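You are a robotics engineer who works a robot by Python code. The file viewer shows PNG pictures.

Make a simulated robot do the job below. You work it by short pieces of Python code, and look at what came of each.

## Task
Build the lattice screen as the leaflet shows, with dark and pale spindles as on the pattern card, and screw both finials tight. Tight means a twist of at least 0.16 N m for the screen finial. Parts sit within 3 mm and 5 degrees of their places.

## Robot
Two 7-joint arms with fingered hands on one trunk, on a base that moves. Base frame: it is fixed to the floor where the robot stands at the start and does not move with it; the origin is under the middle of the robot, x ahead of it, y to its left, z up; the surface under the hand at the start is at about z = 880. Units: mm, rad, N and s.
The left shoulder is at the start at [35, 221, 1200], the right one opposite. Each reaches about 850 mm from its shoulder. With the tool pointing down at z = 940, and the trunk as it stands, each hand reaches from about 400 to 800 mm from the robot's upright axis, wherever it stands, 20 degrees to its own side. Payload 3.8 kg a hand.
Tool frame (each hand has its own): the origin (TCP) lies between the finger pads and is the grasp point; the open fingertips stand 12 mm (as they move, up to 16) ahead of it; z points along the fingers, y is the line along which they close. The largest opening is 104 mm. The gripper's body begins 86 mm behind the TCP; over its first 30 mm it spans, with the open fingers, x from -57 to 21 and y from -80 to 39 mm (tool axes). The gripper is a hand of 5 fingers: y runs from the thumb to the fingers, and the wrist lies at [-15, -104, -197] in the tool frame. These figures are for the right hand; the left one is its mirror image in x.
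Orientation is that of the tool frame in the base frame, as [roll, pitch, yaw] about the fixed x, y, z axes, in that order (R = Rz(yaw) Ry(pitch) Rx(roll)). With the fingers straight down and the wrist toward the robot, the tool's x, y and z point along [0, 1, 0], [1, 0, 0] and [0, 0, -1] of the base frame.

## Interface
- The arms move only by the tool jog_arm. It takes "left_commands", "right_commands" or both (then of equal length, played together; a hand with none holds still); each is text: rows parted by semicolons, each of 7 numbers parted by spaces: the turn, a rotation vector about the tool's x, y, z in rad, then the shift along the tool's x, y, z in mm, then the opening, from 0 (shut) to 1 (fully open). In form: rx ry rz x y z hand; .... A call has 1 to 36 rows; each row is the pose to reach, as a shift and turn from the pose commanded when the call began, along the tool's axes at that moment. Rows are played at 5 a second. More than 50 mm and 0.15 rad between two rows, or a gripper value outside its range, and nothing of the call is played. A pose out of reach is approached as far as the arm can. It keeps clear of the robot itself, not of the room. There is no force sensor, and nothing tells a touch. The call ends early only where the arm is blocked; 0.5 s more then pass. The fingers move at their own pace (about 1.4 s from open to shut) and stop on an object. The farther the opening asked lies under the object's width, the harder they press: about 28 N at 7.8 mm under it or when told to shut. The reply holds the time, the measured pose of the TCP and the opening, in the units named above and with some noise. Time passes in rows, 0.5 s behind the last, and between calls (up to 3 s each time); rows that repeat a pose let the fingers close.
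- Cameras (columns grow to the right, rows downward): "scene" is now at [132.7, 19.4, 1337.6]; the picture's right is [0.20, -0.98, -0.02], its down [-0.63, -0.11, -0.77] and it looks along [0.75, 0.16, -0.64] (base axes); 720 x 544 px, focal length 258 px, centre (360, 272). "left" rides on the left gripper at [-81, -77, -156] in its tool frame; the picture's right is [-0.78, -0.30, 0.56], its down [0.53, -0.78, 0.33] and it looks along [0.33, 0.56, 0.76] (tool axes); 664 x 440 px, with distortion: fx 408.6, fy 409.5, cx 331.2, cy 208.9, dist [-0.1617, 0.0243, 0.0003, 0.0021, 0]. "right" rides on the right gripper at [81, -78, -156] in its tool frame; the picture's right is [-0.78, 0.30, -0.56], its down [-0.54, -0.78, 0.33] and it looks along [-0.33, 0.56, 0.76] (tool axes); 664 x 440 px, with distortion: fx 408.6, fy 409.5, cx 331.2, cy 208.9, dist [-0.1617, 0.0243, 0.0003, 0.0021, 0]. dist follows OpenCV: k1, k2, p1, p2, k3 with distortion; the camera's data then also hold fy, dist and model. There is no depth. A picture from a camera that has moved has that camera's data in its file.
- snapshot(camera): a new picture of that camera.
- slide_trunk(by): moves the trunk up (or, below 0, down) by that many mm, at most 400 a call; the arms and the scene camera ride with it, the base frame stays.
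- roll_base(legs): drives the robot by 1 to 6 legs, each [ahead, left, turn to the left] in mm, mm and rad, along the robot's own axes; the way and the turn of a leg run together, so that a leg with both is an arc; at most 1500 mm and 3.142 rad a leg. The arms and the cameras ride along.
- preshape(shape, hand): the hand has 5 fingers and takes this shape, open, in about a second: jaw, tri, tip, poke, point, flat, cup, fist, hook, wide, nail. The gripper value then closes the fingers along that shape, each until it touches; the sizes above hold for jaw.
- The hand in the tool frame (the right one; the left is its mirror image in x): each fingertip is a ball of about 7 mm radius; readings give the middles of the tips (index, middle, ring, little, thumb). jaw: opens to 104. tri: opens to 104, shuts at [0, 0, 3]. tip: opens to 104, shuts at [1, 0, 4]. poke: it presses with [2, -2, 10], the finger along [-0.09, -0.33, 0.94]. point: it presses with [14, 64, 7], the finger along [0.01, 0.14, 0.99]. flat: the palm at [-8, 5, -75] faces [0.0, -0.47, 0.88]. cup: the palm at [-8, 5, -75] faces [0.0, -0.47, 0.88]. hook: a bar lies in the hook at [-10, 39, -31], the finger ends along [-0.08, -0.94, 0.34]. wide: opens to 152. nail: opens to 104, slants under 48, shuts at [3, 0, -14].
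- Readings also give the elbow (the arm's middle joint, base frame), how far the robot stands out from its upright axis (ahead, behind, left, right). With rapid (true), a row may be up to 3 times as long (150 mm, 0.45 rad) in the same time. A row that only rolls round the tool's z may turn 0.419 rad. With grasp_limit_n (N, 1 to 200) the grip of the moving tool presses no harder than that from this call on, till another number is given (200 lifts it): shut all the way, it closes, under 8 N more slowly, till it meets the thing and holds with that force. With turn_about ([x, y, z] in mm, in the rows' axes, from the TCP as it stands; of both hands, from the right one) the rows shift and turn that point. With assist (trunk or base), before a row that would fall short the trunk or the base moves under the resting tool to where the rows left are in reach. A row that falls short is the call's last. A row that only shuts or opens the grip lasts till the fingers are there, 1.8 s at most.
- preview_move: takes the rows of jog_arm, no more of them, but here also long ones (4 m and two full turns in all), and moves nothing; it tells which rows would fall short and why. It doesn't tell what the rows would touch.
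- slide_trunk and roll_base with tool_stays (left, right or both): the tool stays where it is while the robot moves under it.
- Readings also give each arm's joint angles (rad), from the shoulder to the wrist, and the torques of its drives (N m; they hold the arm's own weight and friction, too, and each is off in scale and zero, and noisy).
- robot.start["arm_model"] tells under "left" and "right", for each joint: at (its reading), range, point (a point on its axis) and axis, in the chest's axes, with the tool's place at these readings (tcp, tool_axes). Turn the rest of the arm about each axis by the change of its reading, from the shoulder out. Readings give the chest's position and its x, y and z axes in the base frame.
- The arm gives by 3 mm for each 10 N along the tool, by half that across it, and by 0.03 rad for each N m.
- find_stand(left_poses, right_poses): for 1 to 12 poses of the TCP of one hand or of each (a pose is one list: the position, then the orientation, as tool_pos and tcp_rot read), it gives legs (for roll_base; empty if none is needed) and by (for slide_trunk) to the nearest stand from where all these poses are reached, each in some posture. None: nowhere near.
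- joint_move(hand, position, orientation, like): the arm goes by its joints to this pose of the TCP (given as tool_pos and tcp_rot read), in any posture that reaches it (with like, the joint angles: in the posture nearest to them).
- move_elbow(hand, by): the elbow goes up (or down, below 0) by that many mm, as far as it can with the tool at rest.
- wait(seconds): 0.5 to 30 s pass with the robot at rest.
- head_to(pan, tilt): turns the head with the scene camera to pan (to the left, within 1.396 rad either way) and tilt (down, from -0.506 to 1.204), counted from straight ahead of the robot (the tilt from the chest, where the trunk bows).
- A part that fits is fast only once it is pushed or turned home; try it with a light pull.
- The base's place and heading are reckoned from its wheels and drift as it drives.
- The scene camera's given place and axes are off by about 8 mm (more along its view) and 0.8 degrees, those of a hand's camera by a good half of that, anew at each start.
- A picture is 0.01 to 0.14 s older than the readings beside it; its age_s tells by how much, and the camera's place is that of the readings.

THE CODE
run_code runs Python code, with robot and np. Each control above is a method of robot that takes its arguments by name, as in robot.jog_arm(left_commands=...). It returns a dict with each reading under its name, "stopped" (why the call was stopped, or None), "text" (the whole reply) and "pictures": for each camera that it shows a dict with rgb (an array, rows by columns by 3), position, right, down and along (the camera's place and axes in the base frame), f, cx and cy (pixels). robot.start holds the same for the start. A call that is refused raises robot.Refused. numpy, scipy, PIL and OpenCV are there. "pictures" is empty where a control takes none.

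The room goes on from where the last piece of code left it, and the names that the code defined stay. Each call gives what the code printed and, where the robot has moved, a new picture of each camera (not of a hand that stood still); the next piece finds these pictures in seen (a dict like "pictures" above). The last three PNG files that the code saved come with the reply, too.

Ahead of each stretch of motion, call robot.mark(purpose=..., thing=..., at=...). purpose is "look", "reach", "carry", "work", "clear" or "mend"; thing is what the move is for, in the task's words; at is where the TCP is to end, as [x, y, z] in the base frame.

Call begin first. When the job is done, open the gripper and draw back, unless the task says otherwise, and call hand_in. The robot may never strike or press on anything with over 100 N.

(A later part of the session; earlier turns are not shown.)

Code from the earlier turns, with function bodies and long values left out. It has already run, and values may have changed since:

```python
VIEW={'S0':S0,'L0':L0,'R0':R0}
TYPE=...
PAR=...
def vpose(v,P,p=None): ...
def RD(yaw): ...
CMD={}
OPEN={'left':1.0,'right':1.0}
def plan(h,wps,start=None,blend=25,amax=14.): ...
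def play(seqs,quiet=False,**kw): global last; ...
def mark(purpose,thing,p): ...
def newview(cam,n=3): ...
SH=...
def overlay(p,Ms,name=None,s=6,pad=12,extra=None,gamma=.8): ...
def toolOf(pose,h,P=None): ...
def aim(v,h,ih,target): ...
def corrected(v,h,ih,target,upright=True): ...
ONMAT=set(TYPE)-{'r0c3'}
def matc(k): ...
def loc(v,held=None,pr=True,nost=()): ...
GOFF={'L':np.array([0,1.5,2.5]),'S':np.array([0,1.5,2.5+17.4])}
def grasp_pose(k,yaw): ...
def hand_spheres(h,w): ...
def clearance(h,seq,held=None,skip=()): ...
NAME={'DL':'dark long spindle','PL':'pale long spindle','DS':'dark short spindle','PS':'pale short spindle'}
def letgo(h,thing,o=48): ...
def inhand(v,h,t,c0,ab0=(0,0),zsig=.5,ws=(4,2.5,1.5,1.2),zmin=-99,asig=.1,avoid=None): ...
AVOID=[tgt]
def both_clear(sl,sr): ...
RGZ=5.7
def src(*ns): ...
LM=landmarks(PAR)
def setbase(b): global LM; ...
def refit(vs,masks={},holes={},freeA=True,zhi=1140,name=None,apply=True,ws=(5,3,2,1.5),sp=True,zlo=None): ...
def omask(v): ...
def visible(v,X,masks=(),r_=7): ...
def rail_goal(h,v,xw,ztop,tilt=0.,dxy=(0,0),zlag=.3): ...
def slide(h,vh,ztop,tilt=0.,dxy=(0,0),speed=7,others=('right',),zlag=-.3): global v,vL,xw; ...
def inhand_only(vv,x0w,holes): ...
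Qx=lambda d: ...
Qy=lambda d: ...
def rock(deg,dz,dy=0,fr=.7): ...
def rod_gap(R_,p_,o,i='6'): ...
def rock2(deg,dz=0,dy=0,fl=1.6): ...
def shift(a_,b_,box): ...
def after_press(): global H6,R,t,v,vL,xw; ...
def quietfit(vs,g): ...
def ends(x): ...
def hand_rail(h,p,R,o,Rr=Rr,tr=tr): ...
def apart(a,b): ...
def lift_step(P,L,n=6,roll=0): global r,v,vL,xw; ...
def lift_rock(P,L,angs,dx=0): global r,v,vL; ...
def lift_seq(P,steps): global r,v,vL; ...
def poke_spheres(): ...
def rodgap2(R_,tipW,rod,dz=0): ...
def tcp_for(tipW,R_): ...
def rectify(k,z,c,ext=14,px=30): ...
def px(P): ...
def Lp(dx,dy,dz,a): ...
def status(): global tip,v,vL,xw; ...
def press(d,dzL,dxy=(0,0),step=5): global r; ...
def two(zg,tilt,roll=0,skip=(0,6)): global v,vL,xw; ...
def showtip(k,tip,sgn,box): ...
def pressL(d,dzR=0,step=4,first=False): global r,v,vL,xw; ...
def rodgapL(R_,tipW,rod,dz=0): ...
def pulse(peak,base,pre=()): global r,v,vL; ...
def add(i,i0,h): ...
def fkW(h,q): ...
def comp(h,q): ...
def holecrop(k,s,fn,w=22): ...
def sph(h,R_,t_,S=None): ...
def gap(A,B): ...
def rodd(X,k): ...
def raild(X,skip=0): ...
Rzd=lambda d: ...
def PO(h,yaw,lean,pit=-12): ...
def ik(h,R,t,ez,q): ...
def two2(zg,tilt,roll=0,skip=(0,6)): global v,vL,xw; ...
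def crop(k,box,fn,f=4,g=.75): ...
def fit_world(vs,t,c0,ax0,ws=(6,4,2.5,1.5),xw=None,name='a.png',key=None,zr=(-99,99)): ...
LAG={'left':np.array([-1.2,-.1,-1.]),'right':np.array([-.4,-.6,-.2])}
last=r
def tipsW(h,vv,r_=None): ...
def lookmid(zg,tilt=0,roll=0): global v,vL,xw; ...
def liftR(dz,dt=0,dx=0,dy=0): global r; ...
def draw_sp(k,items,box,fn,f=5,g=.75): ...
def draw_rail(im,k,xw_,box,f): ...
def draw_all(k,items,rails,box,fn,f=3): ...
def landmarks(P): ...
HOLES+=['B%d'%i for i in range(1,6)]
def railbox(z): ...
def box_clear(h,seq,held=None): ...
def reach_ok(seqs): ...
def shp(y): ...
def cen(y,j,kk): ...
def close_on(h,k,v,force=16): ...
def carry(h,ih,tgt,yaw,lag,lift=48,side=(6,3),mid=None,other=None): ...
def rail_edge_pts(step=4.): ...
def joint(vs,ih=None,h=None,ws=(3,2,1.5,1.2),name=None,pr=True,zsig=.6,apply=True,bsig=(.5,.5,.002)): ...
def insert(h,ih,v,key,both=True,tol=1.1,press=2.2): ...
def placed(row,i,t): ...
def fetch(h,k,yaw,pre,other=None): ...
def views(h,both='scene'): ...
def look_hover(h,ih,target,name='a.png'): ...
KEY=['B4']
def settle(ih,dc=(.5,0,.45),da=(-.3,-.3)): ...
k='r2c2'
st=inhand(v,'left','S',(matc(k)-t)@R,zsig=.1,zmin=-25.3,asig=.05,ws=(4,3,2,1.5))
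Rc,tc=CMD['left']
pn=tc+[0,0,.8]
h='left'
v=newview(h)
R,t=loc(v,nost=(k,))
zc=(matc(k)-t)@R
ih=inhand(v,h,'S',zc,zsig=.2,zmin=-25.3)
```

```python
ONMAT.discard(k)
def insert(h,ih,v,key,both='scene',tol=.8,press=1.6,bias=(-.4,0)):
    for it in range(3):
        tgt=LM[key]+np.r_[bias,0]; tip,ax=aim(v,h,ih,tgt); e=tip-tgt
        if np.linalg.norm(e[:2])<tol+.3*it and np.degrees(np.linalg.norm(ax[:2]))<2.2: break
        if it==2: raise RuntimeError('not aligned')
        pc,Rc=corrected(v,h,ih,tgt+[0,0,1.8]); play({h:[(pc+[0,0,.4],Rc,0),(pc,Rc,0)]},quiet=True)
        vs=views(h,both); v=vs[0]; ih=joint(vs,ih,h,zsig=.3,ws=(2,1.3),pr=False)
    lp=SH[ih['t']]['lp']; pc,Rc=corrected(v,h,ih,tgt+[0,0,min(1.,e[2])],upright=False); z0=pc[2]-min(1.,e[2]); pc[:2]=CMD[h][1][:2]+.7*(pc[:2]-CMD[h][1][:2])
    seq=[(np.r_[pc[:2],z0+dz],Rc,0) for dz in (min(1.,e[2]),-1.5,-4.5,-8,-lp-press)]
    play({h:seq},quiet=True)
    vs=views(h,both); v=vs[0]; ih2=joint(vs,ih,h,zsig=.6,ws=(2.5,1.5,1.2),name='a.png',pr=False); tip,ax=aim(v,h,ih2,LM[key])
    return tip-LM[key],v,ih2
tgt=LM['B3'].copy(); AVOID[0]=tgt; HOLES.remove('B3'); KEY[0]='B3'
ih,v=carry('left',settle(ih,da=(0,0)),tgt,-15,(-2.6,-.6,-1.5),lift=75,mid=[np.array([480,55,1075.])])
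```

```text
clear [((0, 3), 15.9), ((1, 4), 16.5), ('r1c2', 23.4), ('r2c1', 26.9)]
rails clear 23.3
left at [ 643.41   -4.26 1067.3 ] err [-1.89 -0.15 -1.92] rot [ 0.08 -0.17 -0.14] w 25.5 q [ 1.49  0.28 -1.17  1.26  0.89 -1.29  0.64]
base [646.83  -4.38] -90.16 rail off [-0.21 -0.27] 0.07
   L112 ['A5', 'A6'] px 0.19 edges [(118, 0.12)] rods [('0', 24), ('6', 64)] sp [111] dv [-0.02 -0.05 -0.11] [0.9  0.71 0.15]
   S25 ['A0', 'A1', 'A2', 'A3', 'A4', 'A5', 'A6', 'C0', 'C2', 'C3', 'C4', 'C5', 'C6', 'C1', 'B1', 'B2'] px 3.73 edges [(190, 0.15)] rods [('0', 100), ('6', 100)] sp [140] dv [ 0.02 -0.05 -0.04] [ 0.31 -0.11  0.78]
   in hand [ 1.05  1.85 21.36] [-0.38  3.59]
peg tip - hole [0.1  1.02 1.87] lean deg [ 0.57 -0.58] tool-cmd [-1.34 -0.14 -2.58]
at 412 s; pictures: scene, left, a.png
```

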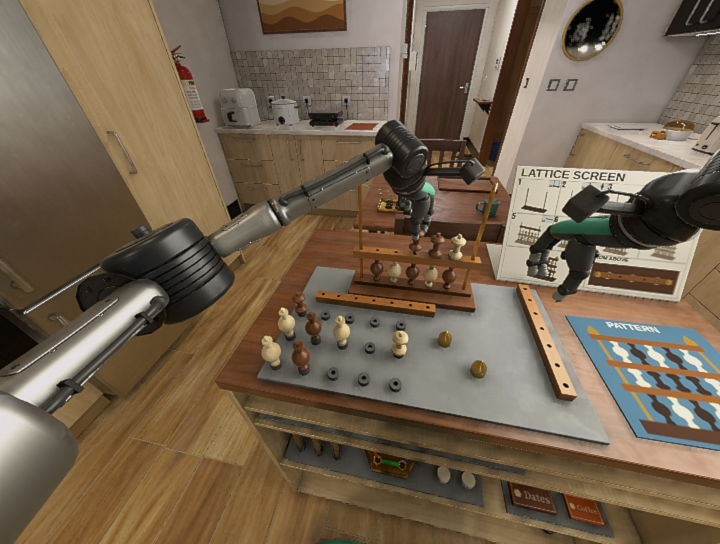

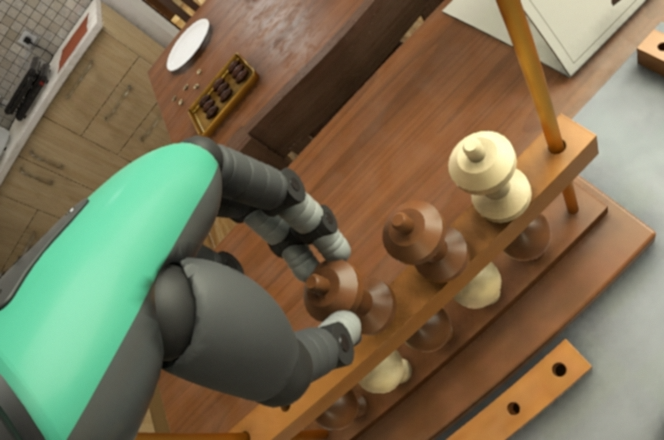

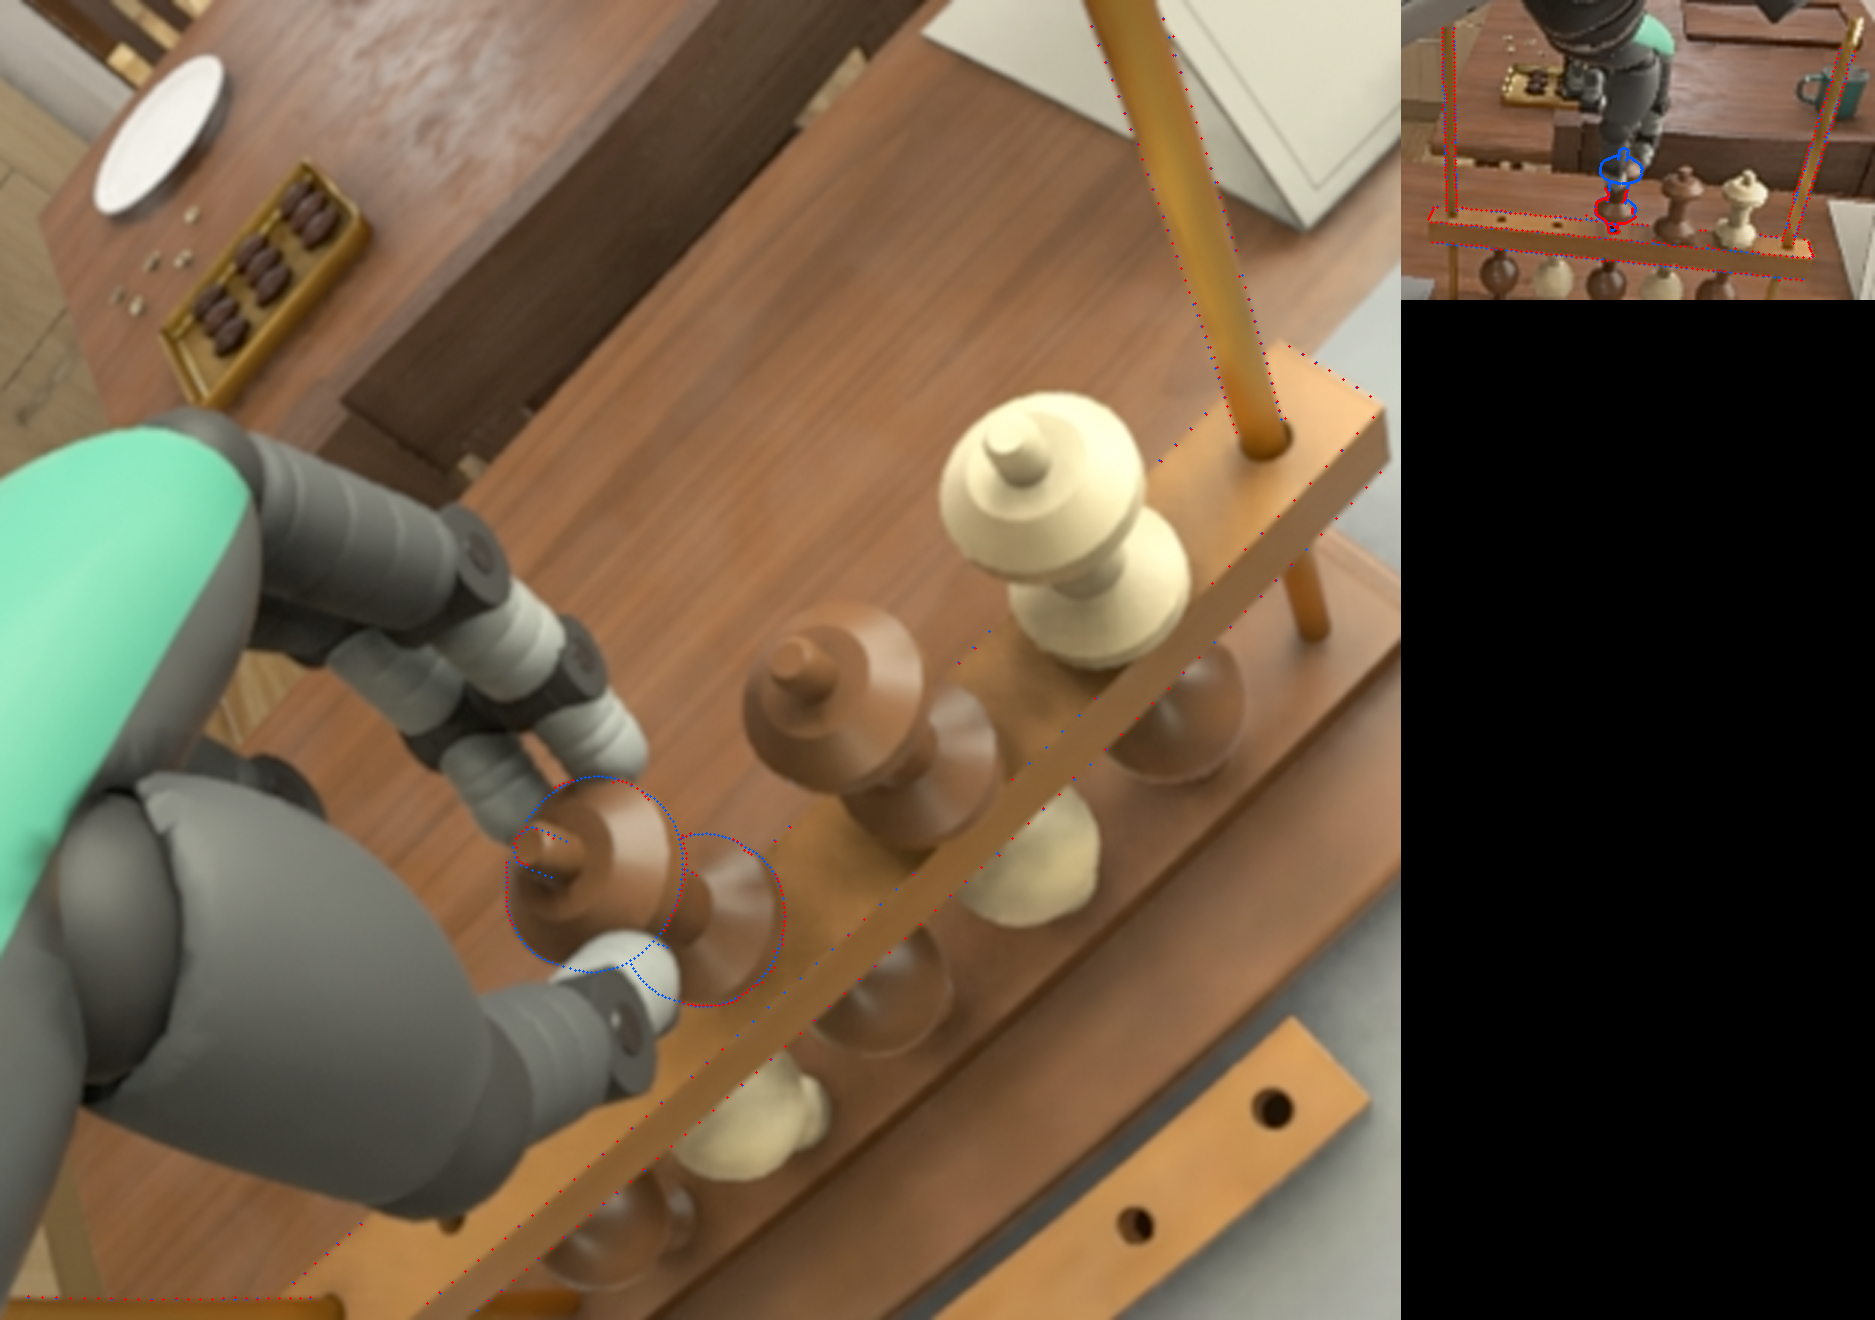

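```python
_joint=joint
def joint(*a,**kw):
    if not SHOW[0]: kw['name']=None
    return _joint(*a,**kw)
SHOW=[False]
e,v,ih=insert('left',ih,v,'B3'); assert e[2]<-8.3,e
placed(1,3,'S'); letgo('left','dark short spindle',o=47)
tc=CMD['left'][1]; k='r0c0'
v=fetch('left',k,-15,[(tc+[0,2,38],22),(tc+[-62,30,42],38),(np.array([530,170,1055.]),40)])
```

```text
peg tip - hole [0.5  1.02 1.87] lean deg [ 0.57 -0.58] tool-cmd [-1.34 -0.14 -2.58]
peg tip - hole [0.8  0.89 1.54] lean deg [-0.93 -0.24] tool-cmd [-1.42  0.25 -2.73]
peg tip - hole [-0.52 -0.43  1.79] lean deg [0.2  0.09] tool-cmd [-1.52 -0.11 -2.72]
peg tip - hole [ -0.67  -0.25 -10.36] lean deg [ 0.92 -0.42] tool-cmd [-1.16 -0.45 -2.06]
clear [('r0c0', 7.1), ((1, 3), 9.5), ((1, 4), 16.2), ('r1c0', 17.0)]
rails clear 51.1
left at [524.59 246.26 946.5 ] err [-0.83  0.24 -1.43] rot [-0.06 -0.02 -0.14] w 47.0 q [ 1.06  1.17 -1.07  1.92  1.04 -1.02  0.52]
L116 ['A0', 'A1', 'A2', 'A3'] ['r1c0', 'r1c1'] worst px 0.12 
   tool [525.31 245.51 946.95] -cmd [-0.12 -0.5  -0.98] rot-cmd [-0.07 -0.07 -0.23] dv [0.01 0.07 0.11] [-1.4  -0.95  1.99]
centre in tool [-0.26 -1.21 20.42]
at 420 s; pictures: scene, left
```

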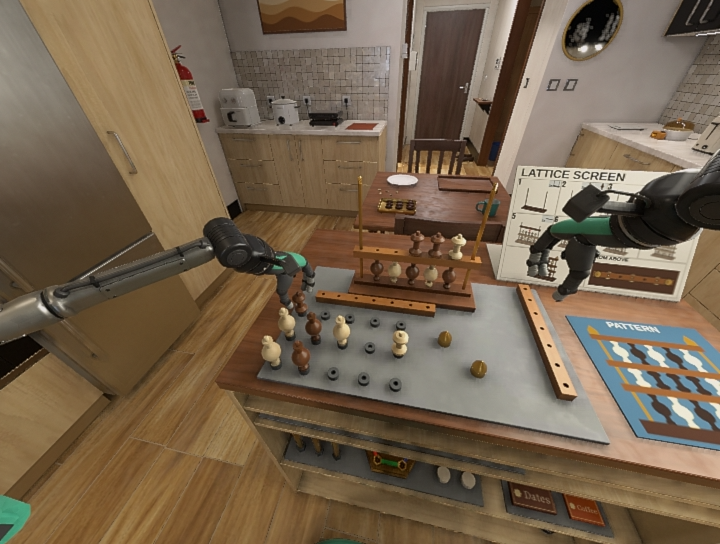

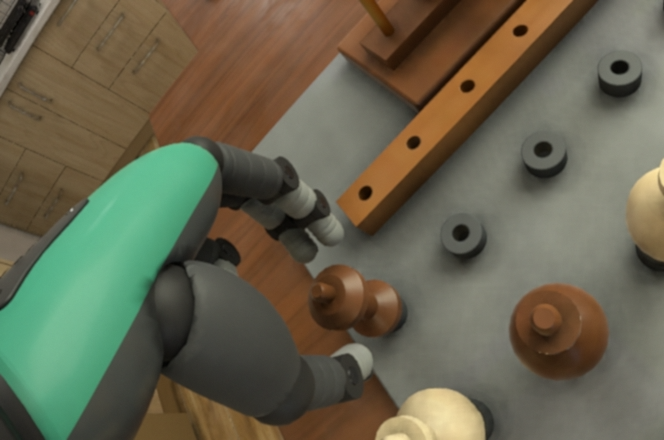

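```python
def close_on(h,k,v,force=16):
    t_=TYPE[k][1]; R,t=toolOf(vpose(v,PAR),h); Rc,tc=CMD[h]
    st=inhand(v,h,t_,(matc(k)-t)@R,zsig=.1,zmin=-SH[t_]['H']-.1,asig=.005,ws=(4,3,2,1.5)); d=R@(st['c']-GOFF[t_]); print('shift',d); assert np.linalg.norm(d)<6
    pn=tc+d; w=30 if t_=='S' else 34
    play({h:[(pn,Rc,(w+13)/104),(pn,Rc,(w+7)/104),(pn,Rc,(w+1.5)/104),(pn,Rc,0)]},grasp_limit_n=force,quiet=True)
    v=newview(h); R,t=loc(v,nost=(k,),pr=False); zc=(matc(k)-t)@R; T=np.array(last[h+'_fingertips'])[[0,1,4]]; print('standing centre in tool',zc,T.tolist())
    ih=inhand(v,h,t_,zc,zsig=.2,zmin=-SH[t_]['H']-.1); ih['k']=k
    assert abs(T[0,1]-T[1,1])<4.5 and np.degrees(np.linalg.norm(ih['ab']))<5,'poor grip'
    ONMAT.discard(k); return ih,v
ih,v=close_on('left',k,v)
tgt=LM['B2'].copy(); AVOID[0]=tgt; HOLES.remove('B2'); KEY[0]='B2'
ih,v=carry('left',settle(ih,da=(0,0)),tgt,-15,(-1.2,0,-2.2),lift=55,side=(0,1),mid=[np.array([545,130,1070.])])
```

```text
L116 in hand c [-1.16 -1.72 20.41] tilt [0.07 0.16] tip [-1.21 -1.81 54.76] med 0.13 n 218 sd [0.15 0.15]
shift [-2.93 -0.41  0.19]
standing centre in tool [ 1.12  1.34 20.22] [[-8.8, 18.9, 3.2], [7.7, 20.5, 2.3], [0.0, -17.1, 2.0]]
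L117 in hand c [ 0.08  1.17 20.21] tilt [0.53 0.91] tip [-0.24  0.62 54.55] med 0.11 n 129 sd [0.26 0.33]
clear [((1, 3), 15.5), ((0, 2), 16.6), ('r1c0', 21.3), ('b0', 22.0)]
rails clear 24.0
left at [ 644.58   38.14 1068.6 ] err [-1.43 -1.12 -0.78] rot [ 0.06  0.06 -0.03] w 25.5 q [ 1.48  0.37 -1.13  1.29  0.94 -1.33  0.57]
base [646.8   -4.44] -90.2 rail off [-0.11 -0.5 ] 0.06
   L118 ['A4', 'A5', 'A6'] px 0.21 edges [(121, 0.1)] rods [('0', 27), ('6', 38)] sp [113] dv [ 0.    0.01 -0.11] [0.43 0.47 0.94]
   S29 ['A0', 'A1', 'A2', 'A3', 'A4', 'A5', 'A6', 'C0', 'C2', 'C3', 'C4', 'C5', 'C6', 'C1', 'B1'] px 3.22 edges [(175, 0.18)] rods [('0', 100), ('6', 100)] sp [128] dv [ 0.02 -0.06 -0.04] [0.28 0.02 0.59]
   in hand [ 0.84  1.22 21.3 ] [-0.46  2.61]
peg tip - hole [-1.36  1.49  2.83] lean deg [ 1.3  -1.38] tool-cmd [-1.6  -0.14 -1.76]
at 425 s; pictures: scene, left
```

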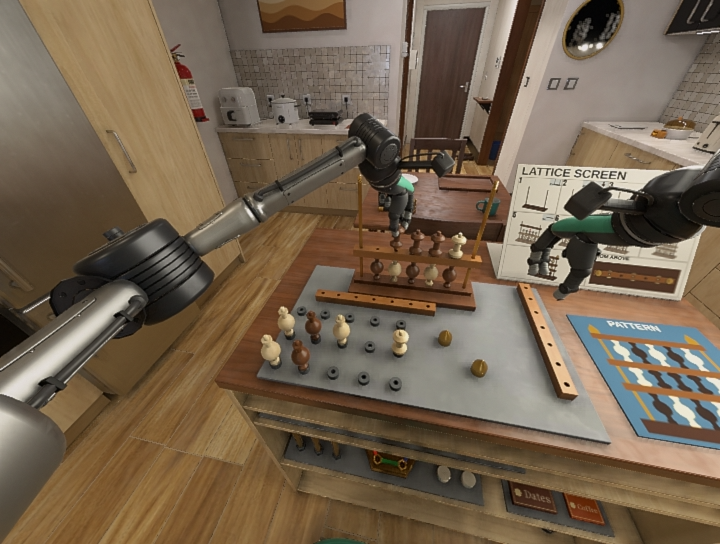

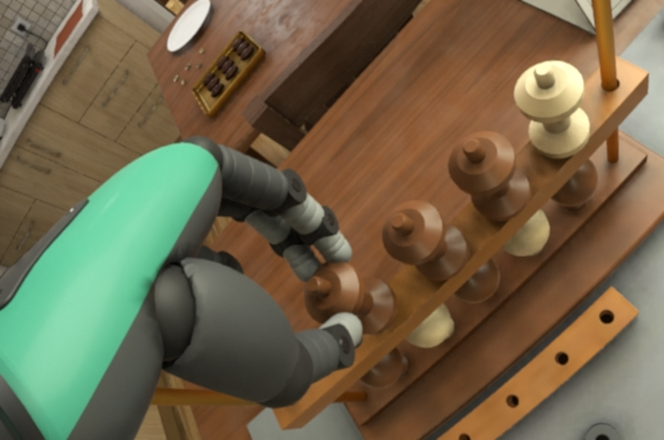

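```python
e,v,ih=insert('left',ih,v,'B2'); assert e[2]<-8.3,e
placed(1,2,'S'); letgo('left','dark short spindle',o=47)
tc=CMD['left'][1]; LPARK=np.array([520,275,1075.])
sl=plan('left',[(tc+[0,0,38],None,None,22),(tc+[-75,8,42],None,None,38),(np.array([535,170,1085.]),None,None,42),(LPARK,RD(-15),None,42)]); clearance('left',sl); box_clear('left',sl)
k='r1c4'; LAG['right']=np.array([.3,0,-.5])
g,Rg=grasp_pose(k,23); g=g-LAG['right']
sr=plan('right',[(np.array([470,-90,1030.]),Rg,None,30),(np.r_[g[:2],1005],Rg,47,30),(g,None,None,18)])
sr=[(CMD['right'][1],CMD['right'][0],OPEN['right'])]*3+sr
print(len(sl),len(sr)); assert both_clear(sl,sr)>25; sv=CMD['left']; CMD['left']=(RD(-15),LPARK); c_=clearance('right',sr); CMD['left']=sv; assert c_>3 and reach_ok({'left':sl,'right':sr})
mark('reach',NAME[TYPE[k]],g); play({'left':sl,'right':sr})
v=newview('right'); R,t=loc(v); print('centre in tool',(matc(k)-t)@R)
```

```text
peg tip - hole [-0.96  1.49  2.83] lean deg [ 1.3  -1.38] tool-cmd [-1.6  -0.14 -1.76]
peg tip - hole [ 0.33 -0.77  0.59] lean deg [-0.45 -0.05] tool-cmd [-1.75 -0.12 -2.85]
peg tip - hole [-0.16  0.05 -9.76] lean deg [-1.06  0.59] tool-cmd [-1.89  0.63 -1.54]
clear [((1, 2), 10.0), ((1, 3), 16.7), ('b0', 20.2), ((1, 4), 54.5)]
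rails clear 50.9
12 16
hands apart [114. 114. 106.  86.  75.  88. 104. 121. 136. 142. 138. 130. 130. 137. 146. 151.]
clear [('r1c4', 9.4), ('r1c2', 77.3), ('b6', 104.1), ((1, 5), 106.8)]
left at [ 518.18  274.75 1075.8 ] err [-1.82 -0.25  0.8 ] rot [ 0.02 -0.16 -0.2 ] w 47.1 q [ 1.24  1.23 -0.92  1.93  1.29 -1.26  0.39]
right at [450.64  10.07 948.3 ] err [-1.43  0.72  0.67] rot [ 0.34  0.37 -0.27] w 44.3 q [ 1.77  0.56 -1.88  2.02 -2.23  1.04 -1.84]
R112 ['A2', 'A3'] ['r1c2'] worst px 0.18 
   tool [451.52   9.47 947.39] -cmd [-0.55  0.11 -0.23] rot-cmd [ 0.36  0.32 -0.39] dv [-0.23 -0.01  0.11] [ 0.28 -0.77  0.48]
centre in tool [-0.59  1.79 20.86]
at 433 s; pictures: scene, right, left
```

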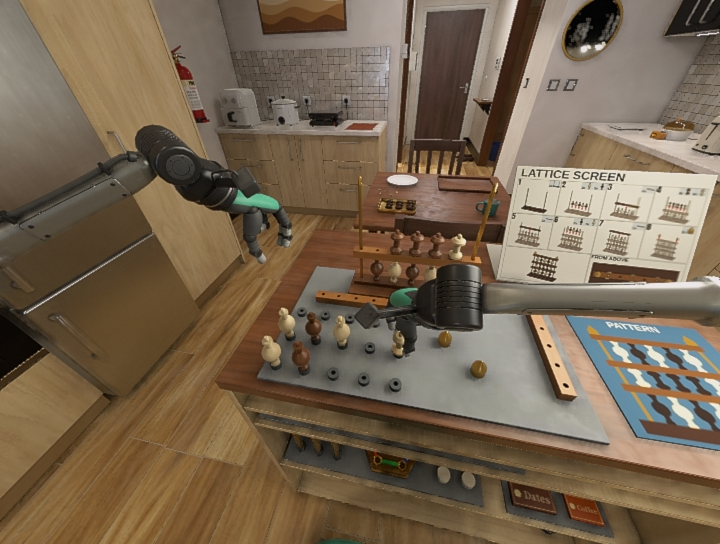

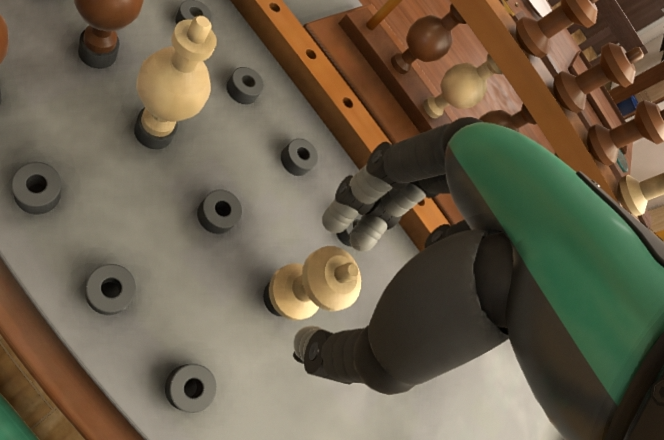

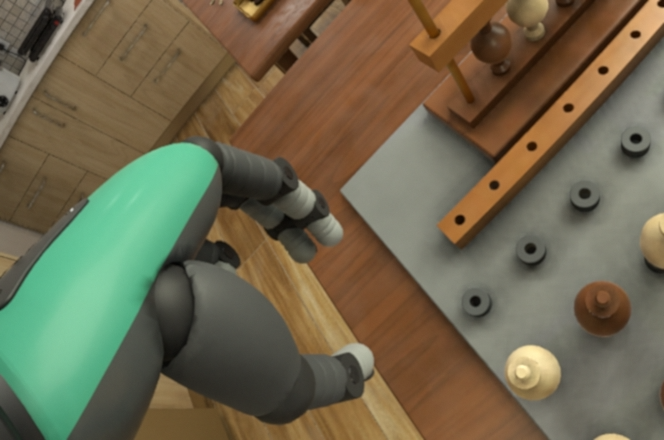

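```python
ih,v=close_on('right',k,v)
tgt=LM['B1'].copy(); AVOID[0]=tgt; HOLES.remove('B1'); KEY[0]='B1'
ih,v=carry('right',settle(ih,dc=(-.5,0,.5),da=(0,0)),tgt,20,(-.3,.3,-.5),lift=60,side=(-8,-1),mid=[np.array([515,45,1070.])])
```

```text
R112 in hand c [-0.15  1.24 20.84] tilt [0.05 0.15] tip [-0.18  1.15 55.19] med 0.23 n 247 sd [0.14 0.15]
shift [ 0.28 -0.05 -0.24]
standing centre in tool [-0.9   1.74 20.53] [[9.0, 20.3, 2.9], [-9.0, 21.3, 2.7], [0.0, -15.8, 1.5]]
R113 in hand c [-0.16  2.01 20.49] tilt [0.23 1.95] tip [-0.3   0.84 54.81] med 0.24 n 174 sd [0.19 0.24]
clear [('b0', 9.4), ((1, 2), 12.9), ((0, 1), 14.9), ((0, 2), 37.4)]
rails clear 22.9
right at [ 644.3    83.45 1068.4 ] err [-0.    0.53  0.44] rot [-0.01  0.2  -0.14] w 25.7 q [ 1.8   0.05 -1.67  0.97 -1.79  1.02 -2.47]
base [646.91  -4.48] -90.23 rail off [-0.04 -0.29] -0.02
   R114 ['A0', 'A1', 'A2', 'A3'] px 0.28 edges [(71, 0.19)] rods [('0', 83)] sp [146] dv [-0.1   0.15 -0.07] [-0.05  0.29  0.26]
   S32 ['A0', 'A1', 'A2', 'A3', 'A4', 'A5', 'A6', 'C0', 'C2', 'C3', 'C4', 'C5', 'C6', 'C1'] px 3.46 edges [(162, 0.22)] rods [('0', 100), ('6', 100)] sp [155] dv [-0.02 -0.07 -0.12] [0.62 0.28 0.76]
   in hand [ 0.14  2.07 20.52] [0.04 2.41]
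peg tip - hole [0.32 1.12 2.4 ] lean deg [0.55 0.14] tool-cmd [ 1.1   0.4  -1.56]
at 438 s; pictures: scene, right
```

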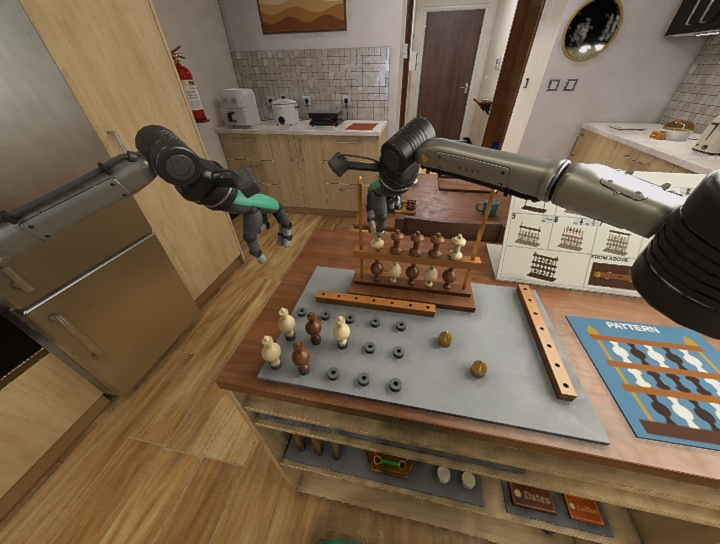

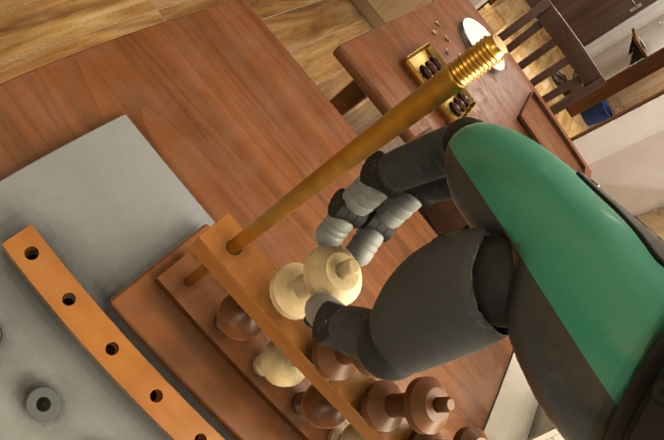

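```python
e,v,ih=insert('right',ih,v,'B1',bias=(-.2,0)); print(e)
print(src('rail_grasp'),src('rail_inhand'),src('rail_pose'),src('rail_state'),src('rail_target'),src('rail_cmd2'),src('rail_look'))
```

```text
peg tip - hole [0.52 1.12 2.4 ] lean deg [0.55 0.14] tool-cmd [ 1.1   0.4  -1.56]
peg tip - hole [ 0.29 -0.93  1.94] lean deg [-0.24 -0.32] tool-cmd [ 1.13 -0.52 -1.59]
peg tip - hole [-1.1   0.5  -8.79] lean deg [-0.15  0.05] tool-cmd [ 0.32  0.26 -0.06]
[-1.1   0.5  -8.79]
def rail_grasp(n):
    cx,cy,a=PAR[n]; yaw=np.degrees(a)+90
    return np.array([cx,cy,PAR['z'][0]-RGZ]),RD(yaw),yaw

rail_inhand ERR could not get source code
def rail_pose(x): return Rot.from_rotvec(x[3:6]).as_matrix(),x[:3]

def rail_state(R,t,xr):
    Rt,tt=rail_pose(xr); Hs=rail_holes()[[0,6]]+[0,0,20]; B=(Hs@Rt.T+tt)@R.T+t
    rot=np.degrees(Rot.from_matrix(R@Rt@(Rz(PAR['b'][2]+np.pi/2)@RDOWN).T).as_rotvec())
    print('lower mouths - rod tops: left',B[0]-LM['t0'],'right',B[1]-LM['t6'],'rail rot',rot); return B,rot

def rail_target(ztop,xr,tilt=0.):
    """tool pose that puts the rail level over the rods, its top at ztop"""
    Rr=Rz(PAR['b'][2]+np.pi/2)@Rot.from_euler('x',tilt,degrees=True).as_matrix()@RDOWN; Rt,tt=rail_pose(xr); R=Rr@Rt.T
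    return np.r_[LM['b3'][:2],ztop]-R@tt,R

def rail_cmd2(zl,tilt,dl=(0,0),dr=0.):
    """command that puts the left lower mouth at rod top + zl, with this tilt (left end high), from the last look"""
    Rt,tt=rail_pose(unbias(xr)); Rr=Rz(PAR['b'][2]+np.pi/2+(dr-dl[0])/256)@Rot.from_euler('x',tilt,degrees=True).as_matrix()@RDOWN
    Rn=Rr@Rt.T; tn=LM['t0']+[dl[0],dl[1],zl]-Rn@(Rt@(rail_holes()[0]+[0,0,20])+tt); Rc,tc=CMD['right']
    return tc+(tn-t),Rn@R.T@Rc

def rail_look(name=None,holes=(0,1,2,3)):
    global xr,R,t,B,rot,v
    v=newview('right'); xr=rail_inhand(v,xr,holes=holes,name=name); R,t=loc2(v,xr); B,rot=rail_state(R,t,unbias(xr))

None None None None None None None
at 440 s; pictures: scene, right
```

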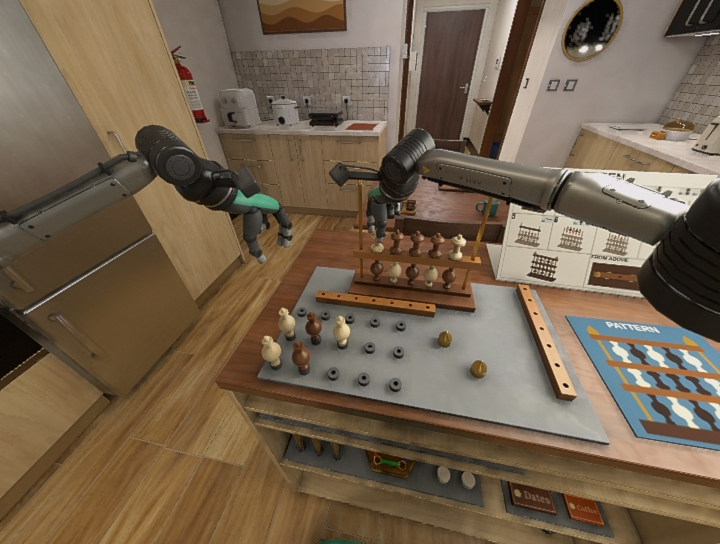

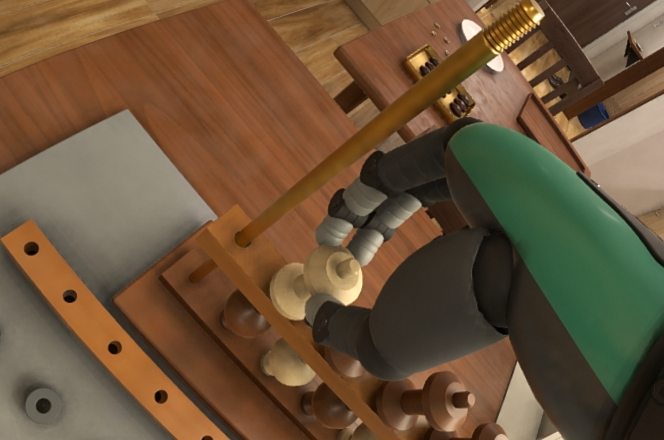

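```python
placed(1,1,'S')
def HE(h,lean,yaw=0.): return Rzd(yaw)@Qx(lean if h=='right' else -lean)@RD(0)
for lean in (26,29,32):
  for s_ in (118,122):
    out=[]
    for z in (1073,1100,1130):
        for h,kk,sg in (('left','b0',1),('right','b6',-1)):
            for o in (20,44):
                S=hand_spheres(h,o); X=np.c_[S[:,:3]@HE(h,lean).T+[646.8,-4.4+sg*s_,z],S[:,3]]; out.append(rodd(X,kk))
    print(lean,s_,out)
for z in (903,1075,1130,1200,1220):
    x_=560 if z<950 else 646.8; yc=80 if z<950 else -4.4
    print(z,reach_ok({'left':[(np.array([x_,yc+120,z]),HE('left',29),.3)],'right':[(np.array([x_,yc-120,z]),HE('right',29),.3)]}))
print(PAR['A'],RGZ,last['left joints allow a turn about the tool\'s z of'] if 'left joints allow a turn about the tool\'s z of' in last else list(last))
```

```text
26 118 [6.6, 6.6, 6.1, 6.1, 8.5, 8.5, 8.0, 8.0, 9.3, 18.2, 10.0, 19.0]
26 122 [9.1, 10.5, 9.6, 10.1, 9.1, 12.2, 9.6, 11.7, 9.1, 18.1, 9.6, 18.2]
29 118 [9.4, 11.2, 10.1, 10.8, 9.4, 12.3, 10.1, 11.9, 9.4, 18.3, 10.1, 19.0]
29 122 [9.1, 15.2, 9.6, 14.7, 9.1, 16.1, 9.6, 15.7, 9.1, 18.1, 9.6, 18.2]
32 118 [9.4, 15.8, 10.2, 15.4, 9.4, 16.3, 10.2, 15.9, 9.4, 18.3, 10.2, 19.1]
32 122 [9.1, 18.1, 9.7, 18.2, 9.1, 18.1, 9.7, 18.2, 9.1, 18.1, 9.7, 18.2]
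903 True
1075 True
1130 True
1200 True
1220 True
[578.33  79.71  -1.57] 5.7 ['stopped', 'text', 'clock', 'left_tool_pos', 'left_tcp_rot', 'left_grip_width', 'left_shape', 'left_fingertips', 'left_joint angles', 'left_joint torques', 'left_elbow', 'right_tool_pos', 'right_tcp_rot', 'right_grip_width', 'right_shape', 'right_fingertips', 'right_joint angles', 'right_joint torques', 'right_elbow', "right joints allow a turn about the tool's z of", 'trunk travel left (down, up)', 'robot x, y, heading', 'stands out', 'chest position', 'chest axes', 'head pan, tilt', 'pictures']
at 440 s; pictures: scene
```

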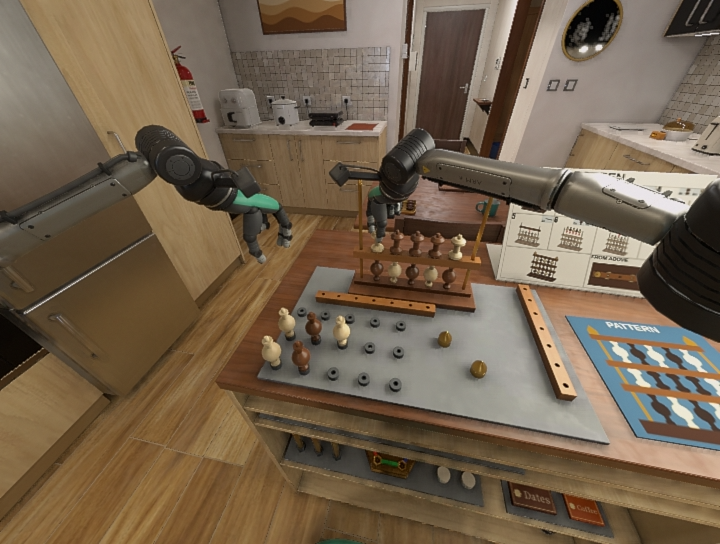

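```python
letgo('right','pale short spindle',o=47)
LEAN=27; HL=HE('left',LEAN,-.15); HR=HE('right',LEAN,-.15); ZG=905.4
gL=np.array([578.5,199.8,ZG]); hR=np.array([560,-40.3,940.])
LAG['left']=np.array([-1.2,-.2,-1.]); LAG['right']=np.array([-.3,.2,-.3])
tc=CMD['right'][1]
sr=plan('right',[(tc+[0,-1,38],None,None,22),(tc+[-80,-12,42],None,None,38),(np.array([548,-15,1020.]),HE('right',18,4),40,40),(hR-LAG['right'],HR,34,30)])
sl=plan('left',[(np.array([560,240,1000.]),HE('left',20,-5),44,22),(gL-LAG['left']+[0,4,35],HL,42,22),(gL-LAG['left'],HL,40,12)])
sl=[(CMD['left'][1],CMD['left'][0],OPEN['left'])]*2+sl
print(len(sl),len(sr)); svR=CMD['right']; c1=clearance('right',sr); CMD['right']=(HR,hR); c2=clearance('left',sl); CMD['right']=svR
b=both_clear(sl,sr); box_clear('right',sr); box_clear('left',sl)
assert min(c1,c2)>3 and b>20 and reach_ok({'left':sl,'right':sr})
mark('reach','second rail',gL); r=play({'left':sl,'right':sr})
vL=newview('left'); R,t=loc(vL); print(tipsW('left',vL,r))
```

```text
16 12
clear [((1, 1), 7.1), ('b0', 9.5), ((1, 2), 23.7), ((0, 4), 26.9)]
clear [('r1c0', 43.3), ('r1c1', 65.8), ('b0', 67.6), ('r2c0', 92.4)]
hands apart [ 74.  73.  60.  41.  47.  76. 108. 140. 160. 173. 181. 180. 178. 176. 176. 176.]
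rails clear 28.6
rails clear 65.3
left at [577.6  200.74 905.2 ] err [-2.1   0.74 -1.2 ] rot [ 0.3   0.03 -0.06] w 41.0 q [ 0.95  1.01 -1.04  1.64  1.2  -0.73  0.71]
right at [558.88 -39.19 940.9 ] err [-1.42  1.31  0.6 ] rot [ 0.04 -0.08 -0.08] w 34.8 q [ 1.6   0.74 -1.79  1.76 -2.2   0.69 -1.63]
L121 ['A1', 'A2', 'A3', 'A4'] [] worst px 0.05 
   tool [578.81 199.56 905.52] -cmd [-0.89 -0.44 -0.88] rot-cmd [ 0.31 -0.26 -0.13] dv [0.01 0.03 0.04] [ 0.37 -0.32 -0.28]
[[606.26 188.91 906.11]
 [607.18 205.48 898.12]
 [550.52 198.44 901.99]]
at 445 s; pictures: scene, right, left
```

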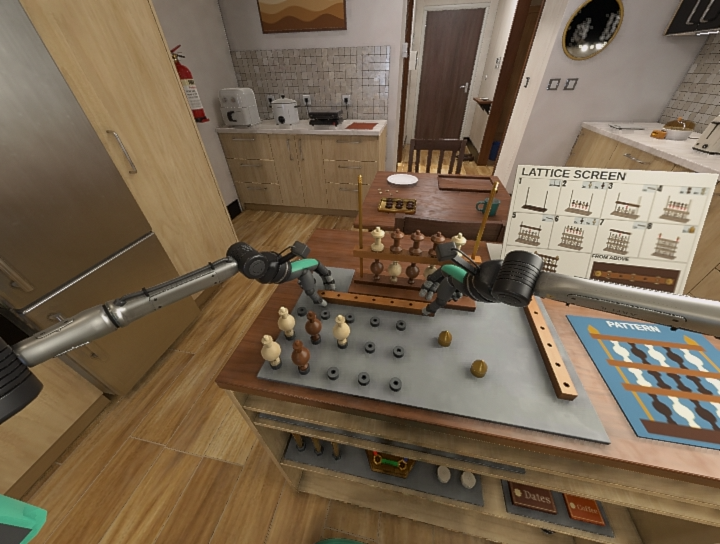

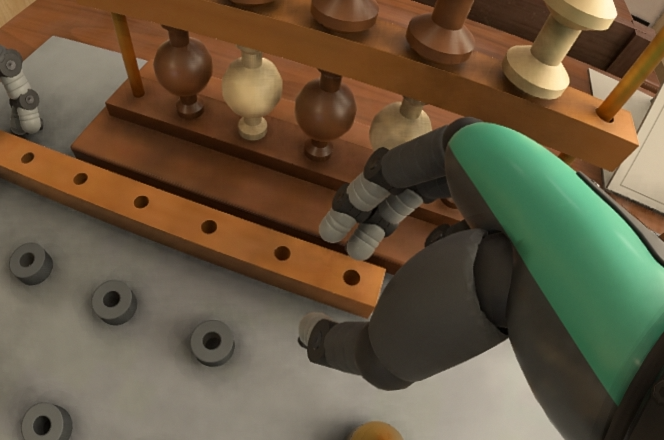

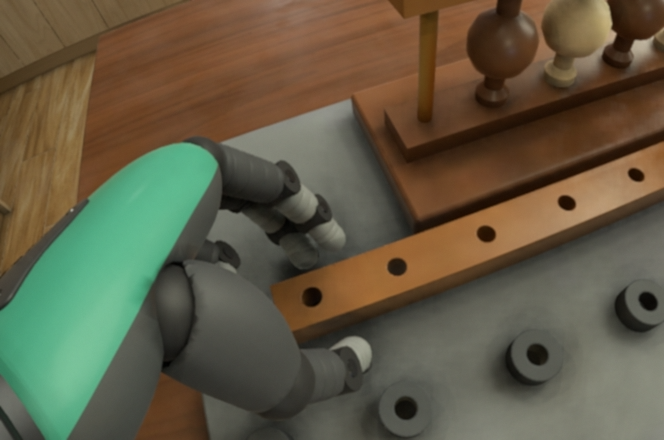

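```python
Rl,tl=CMD['left']
r=play({'left':[(tl,Rl,33/104),(tl,Rl,27/104),(tl,Rl,0)]},grasp_limit_n=200,quiet=True); print(np.array(r['left_fingertips'])[[0,1,4]].tolist())
mark('carry','second rail',gL+[-19,0,1])
r=play({'left':plan('left',[(tl+[-19,0,1.2],Rl,0,7)])})
vL=newview('left',3); v=newview('right',3)
PAR['A']=PAR['A']+[-19,0,0]; setbase(PAR['b'])
x=refit([v,vL],masks={k_:omask(k_) for k_ in (v,vL)},holes={v:['A1','A2','A3','A4','A5','A6'],vL:['A1','A2','A3','A4']},freeA=True,zhi=985)
print(LM['A0'],LM['A6'],tipsW('left',vL,r),tipsW('right',v,r))
```

```text
[[-8.1, 19.1, 3.3], [10.2, 19.0, 1.4], [-0.3, -14.0, 2.1]]
left at [559.47 200.1  906.9 ] err [-1.23  0.1  -0.7 ] rot [ 0.3  -0.18  0.17] w 21.9 q [ 0.92  1.06 -1.04  1.73  1.17 -0.72  0.77]
base [646.46  -5.04] -90.47 change [-0.41 -0.47] -0.31 sd [0.63 0.59] 0.12 | A [563.65  79.4 ] -88.98
   R117 [-0.01  0.01 -0.07] [-0.49  0.43  1.23] [('0', 37, 0.12)]
   L122 [0.   0.03 0.05] [0.56 0.69 0.52] [('0', 34, 0.07)]
[561.37 207.3  909.56] [565.94 -48.5  909.56] [[577.59 190.23 907.14]
 [577.96 205.6  899.65]
 [544.52 197.49 903.88]] [[583.53 -29.56 940.47]
 [582.82 -45.51 932.8 ]
 [534.47 -38.78 937.42]]
at 448 s; pictures: scene, left
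```

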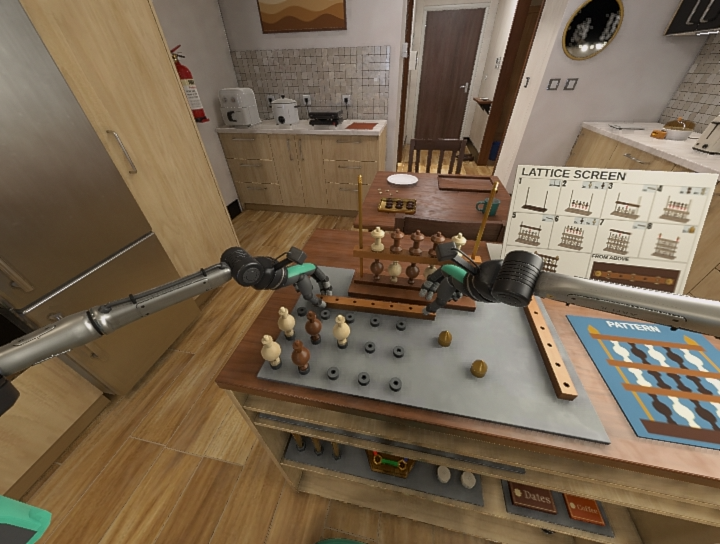

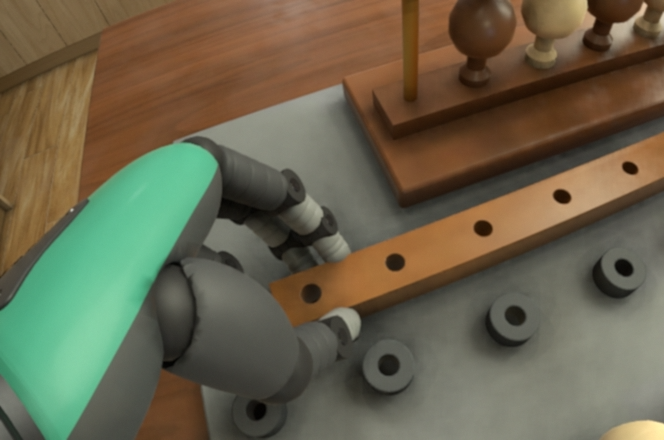

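```python
Rl,tl=CMD['left']; Rc,tc=CMD['right']
r=play({'left':plan('left',[(tl+[-2,0,0],Rzd(-1.6)@Rl,0,4)]),'right':plan('right',[(tc+[0,0,-13],Rc,34,5)])})
vL=newview('left',3); v=newview('right',3)
PAR['A']=PAR['A']+[-5,0,np.radians(-1.2)]; setbase(np.r_[646.8,-4.5,np.radians(-90.22)])
x=refit([v,vL],masks={k_:omask(k_) for k_ in (v,vL)},holes={v:['A1','A2','A3','A4','A5'],vL:['A1','A2','A3','A4']},freeA=True,zhi=985)
print(LM['A0'],LM['A6'],tipsW('left',vL,r),tipsW('right',v,r))
```

```text
left at [557.97 201.21 906.9 ] err [-0.73  1.21 -0.7 ] rot [ 0.35 -0.25 -0.27] w 21.9 q [ 0.92  1.07 -1.04  1.72  1.22 -0.72  0.7 ]
right at [558.52 -40.12 927.  ] err [-1.78  0.38 -0.3 ] rot [ 0.04 -0.08 -0.08] w 34.8 q [ 1.57  0.73 -1.79  1.75 -2.24  0.67 -1.62]
base [647.47  -5.15] -90.34 change [ 0.67 -0.65] -0.12 sd [0.63 0.62] 0.11 | A [558.14  79.52] -90.96
   R118 [ 0.    0.12 -0.1 ] [-0.98  0.74  1.68] [('0', 32, 0.14), ('6', 8, 0.42)]
   L123 [ 0.04  0.03 -0.01] [ 0.7  -0.01  0.45] [('0', 34, 0.1)]
[560.29 207.42 909.56] [556.   -48.39 909.56] [[575.82 189.97 907.47]
 [576.67 205.31 899.95]
 [543.   198.26 904.27]] [[584.58 -29.62 926.04]
 [583.92 -45.58 918.38]
 [535.54 -38.91 922.86]]
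at 449 s; pictures: scene, right
```

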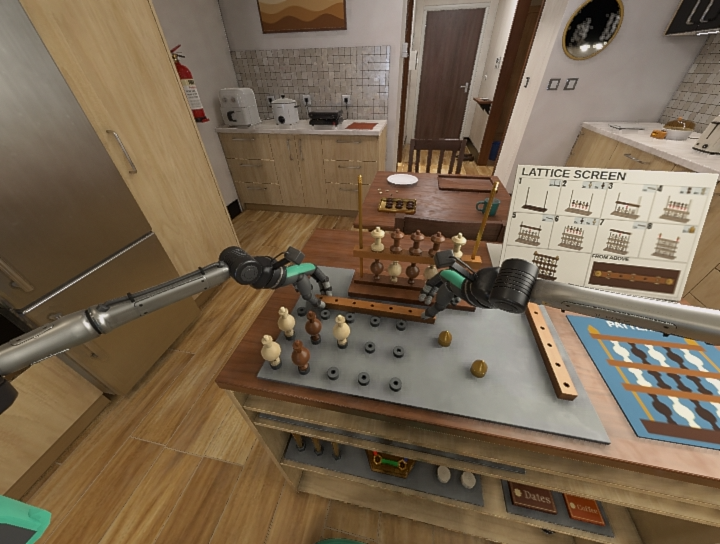

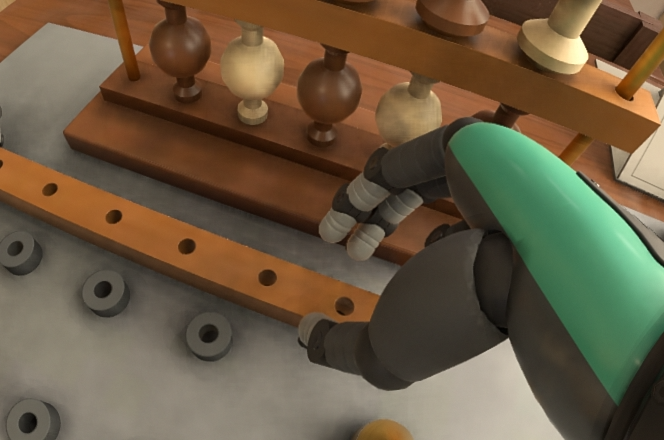

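```python
setbase(np.r_[646.8,-4.5,np.radians(-90.22)])
Rc,tc=CMD['right']; Rl,tl=CMD['left']; Rn=Rzd(-.8)@Rc; pn=tc+[-3.9,-.3,-20.2]
mark('reach','second rail',pn)
r=play({'right':plan('right',[(tc+[-3.9,-.3,-4],Rn,34,6),(pn,Rn,34,8)],blend=3)+[(pn,Rn,28/104)],'left':[(tl+[0,0,-.8],Rzd(.7)@Rl,0)]},quiet=True)
r=play({'right':[(pn,Rn,0)]},grasp_limit_n=200); print(np.array(r['right_fingertips'])[[0,1,4]].tolist(),np.array(r['left_fingertips'])[[0,1,4]].tolist())
vL=newview('left',3); v=newview('right',3)
x=refit([v,vL],masks={k_:omask(k_) for k_ in (v,vL)},holes={v:['A1','A2','A3','A4','A5'],vL:['A1','A2','A3','A4']},freeA=True,zhi=985)
print(LM['A0'],LM['A6'],tipsW('left',vL,r),tipsW('right',v,r))
```

```text
right at [557.26 -40.6  907.4 ] err [0.86 0.2  0.3 ] rot [-0.01  0.03  0.09] w 20.0 q [ 1.53  0.73 -1.79  1.74 -2.31  0.66 -1.57]
[[9.2, 16.8, 4.6], [-8.6, 16.7, 3.4], [-0.2, -17.2, 3.6]] [[-8.7, 17.9, 2.9], [8.4, 18.2, 2.7], [-0.2, -13.8, 1.8]]
base [646.74  -5.58] -90.21 change [-0.06 -1.08] 0.01 sd [0.59 0.58] 0.09 | A [557.29  79.44] -90.73
   R119 [-0.    0.08 -0.04] [ 0.04 -0.15  1.12] [('0', 18, 0.12), ('6', 23, 0.21)]
   L124 [0.   0.01 0.01] [ 0.14  0.38 -0.54] [('0', 34, 0.09)]
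[558.93 207.35 909.56] [555.65 -48.47 909.56] [[574.9  189.66 906.82]
 [575.51 205.01 899.3 ]
 [543.37 198.33 903.86]] [[573.58 -30.82 906.08]
 [573.28 -47.21 899.05]
 [539.47 -39.19 902.61]]
at 452 s; pictures: scene, right
```

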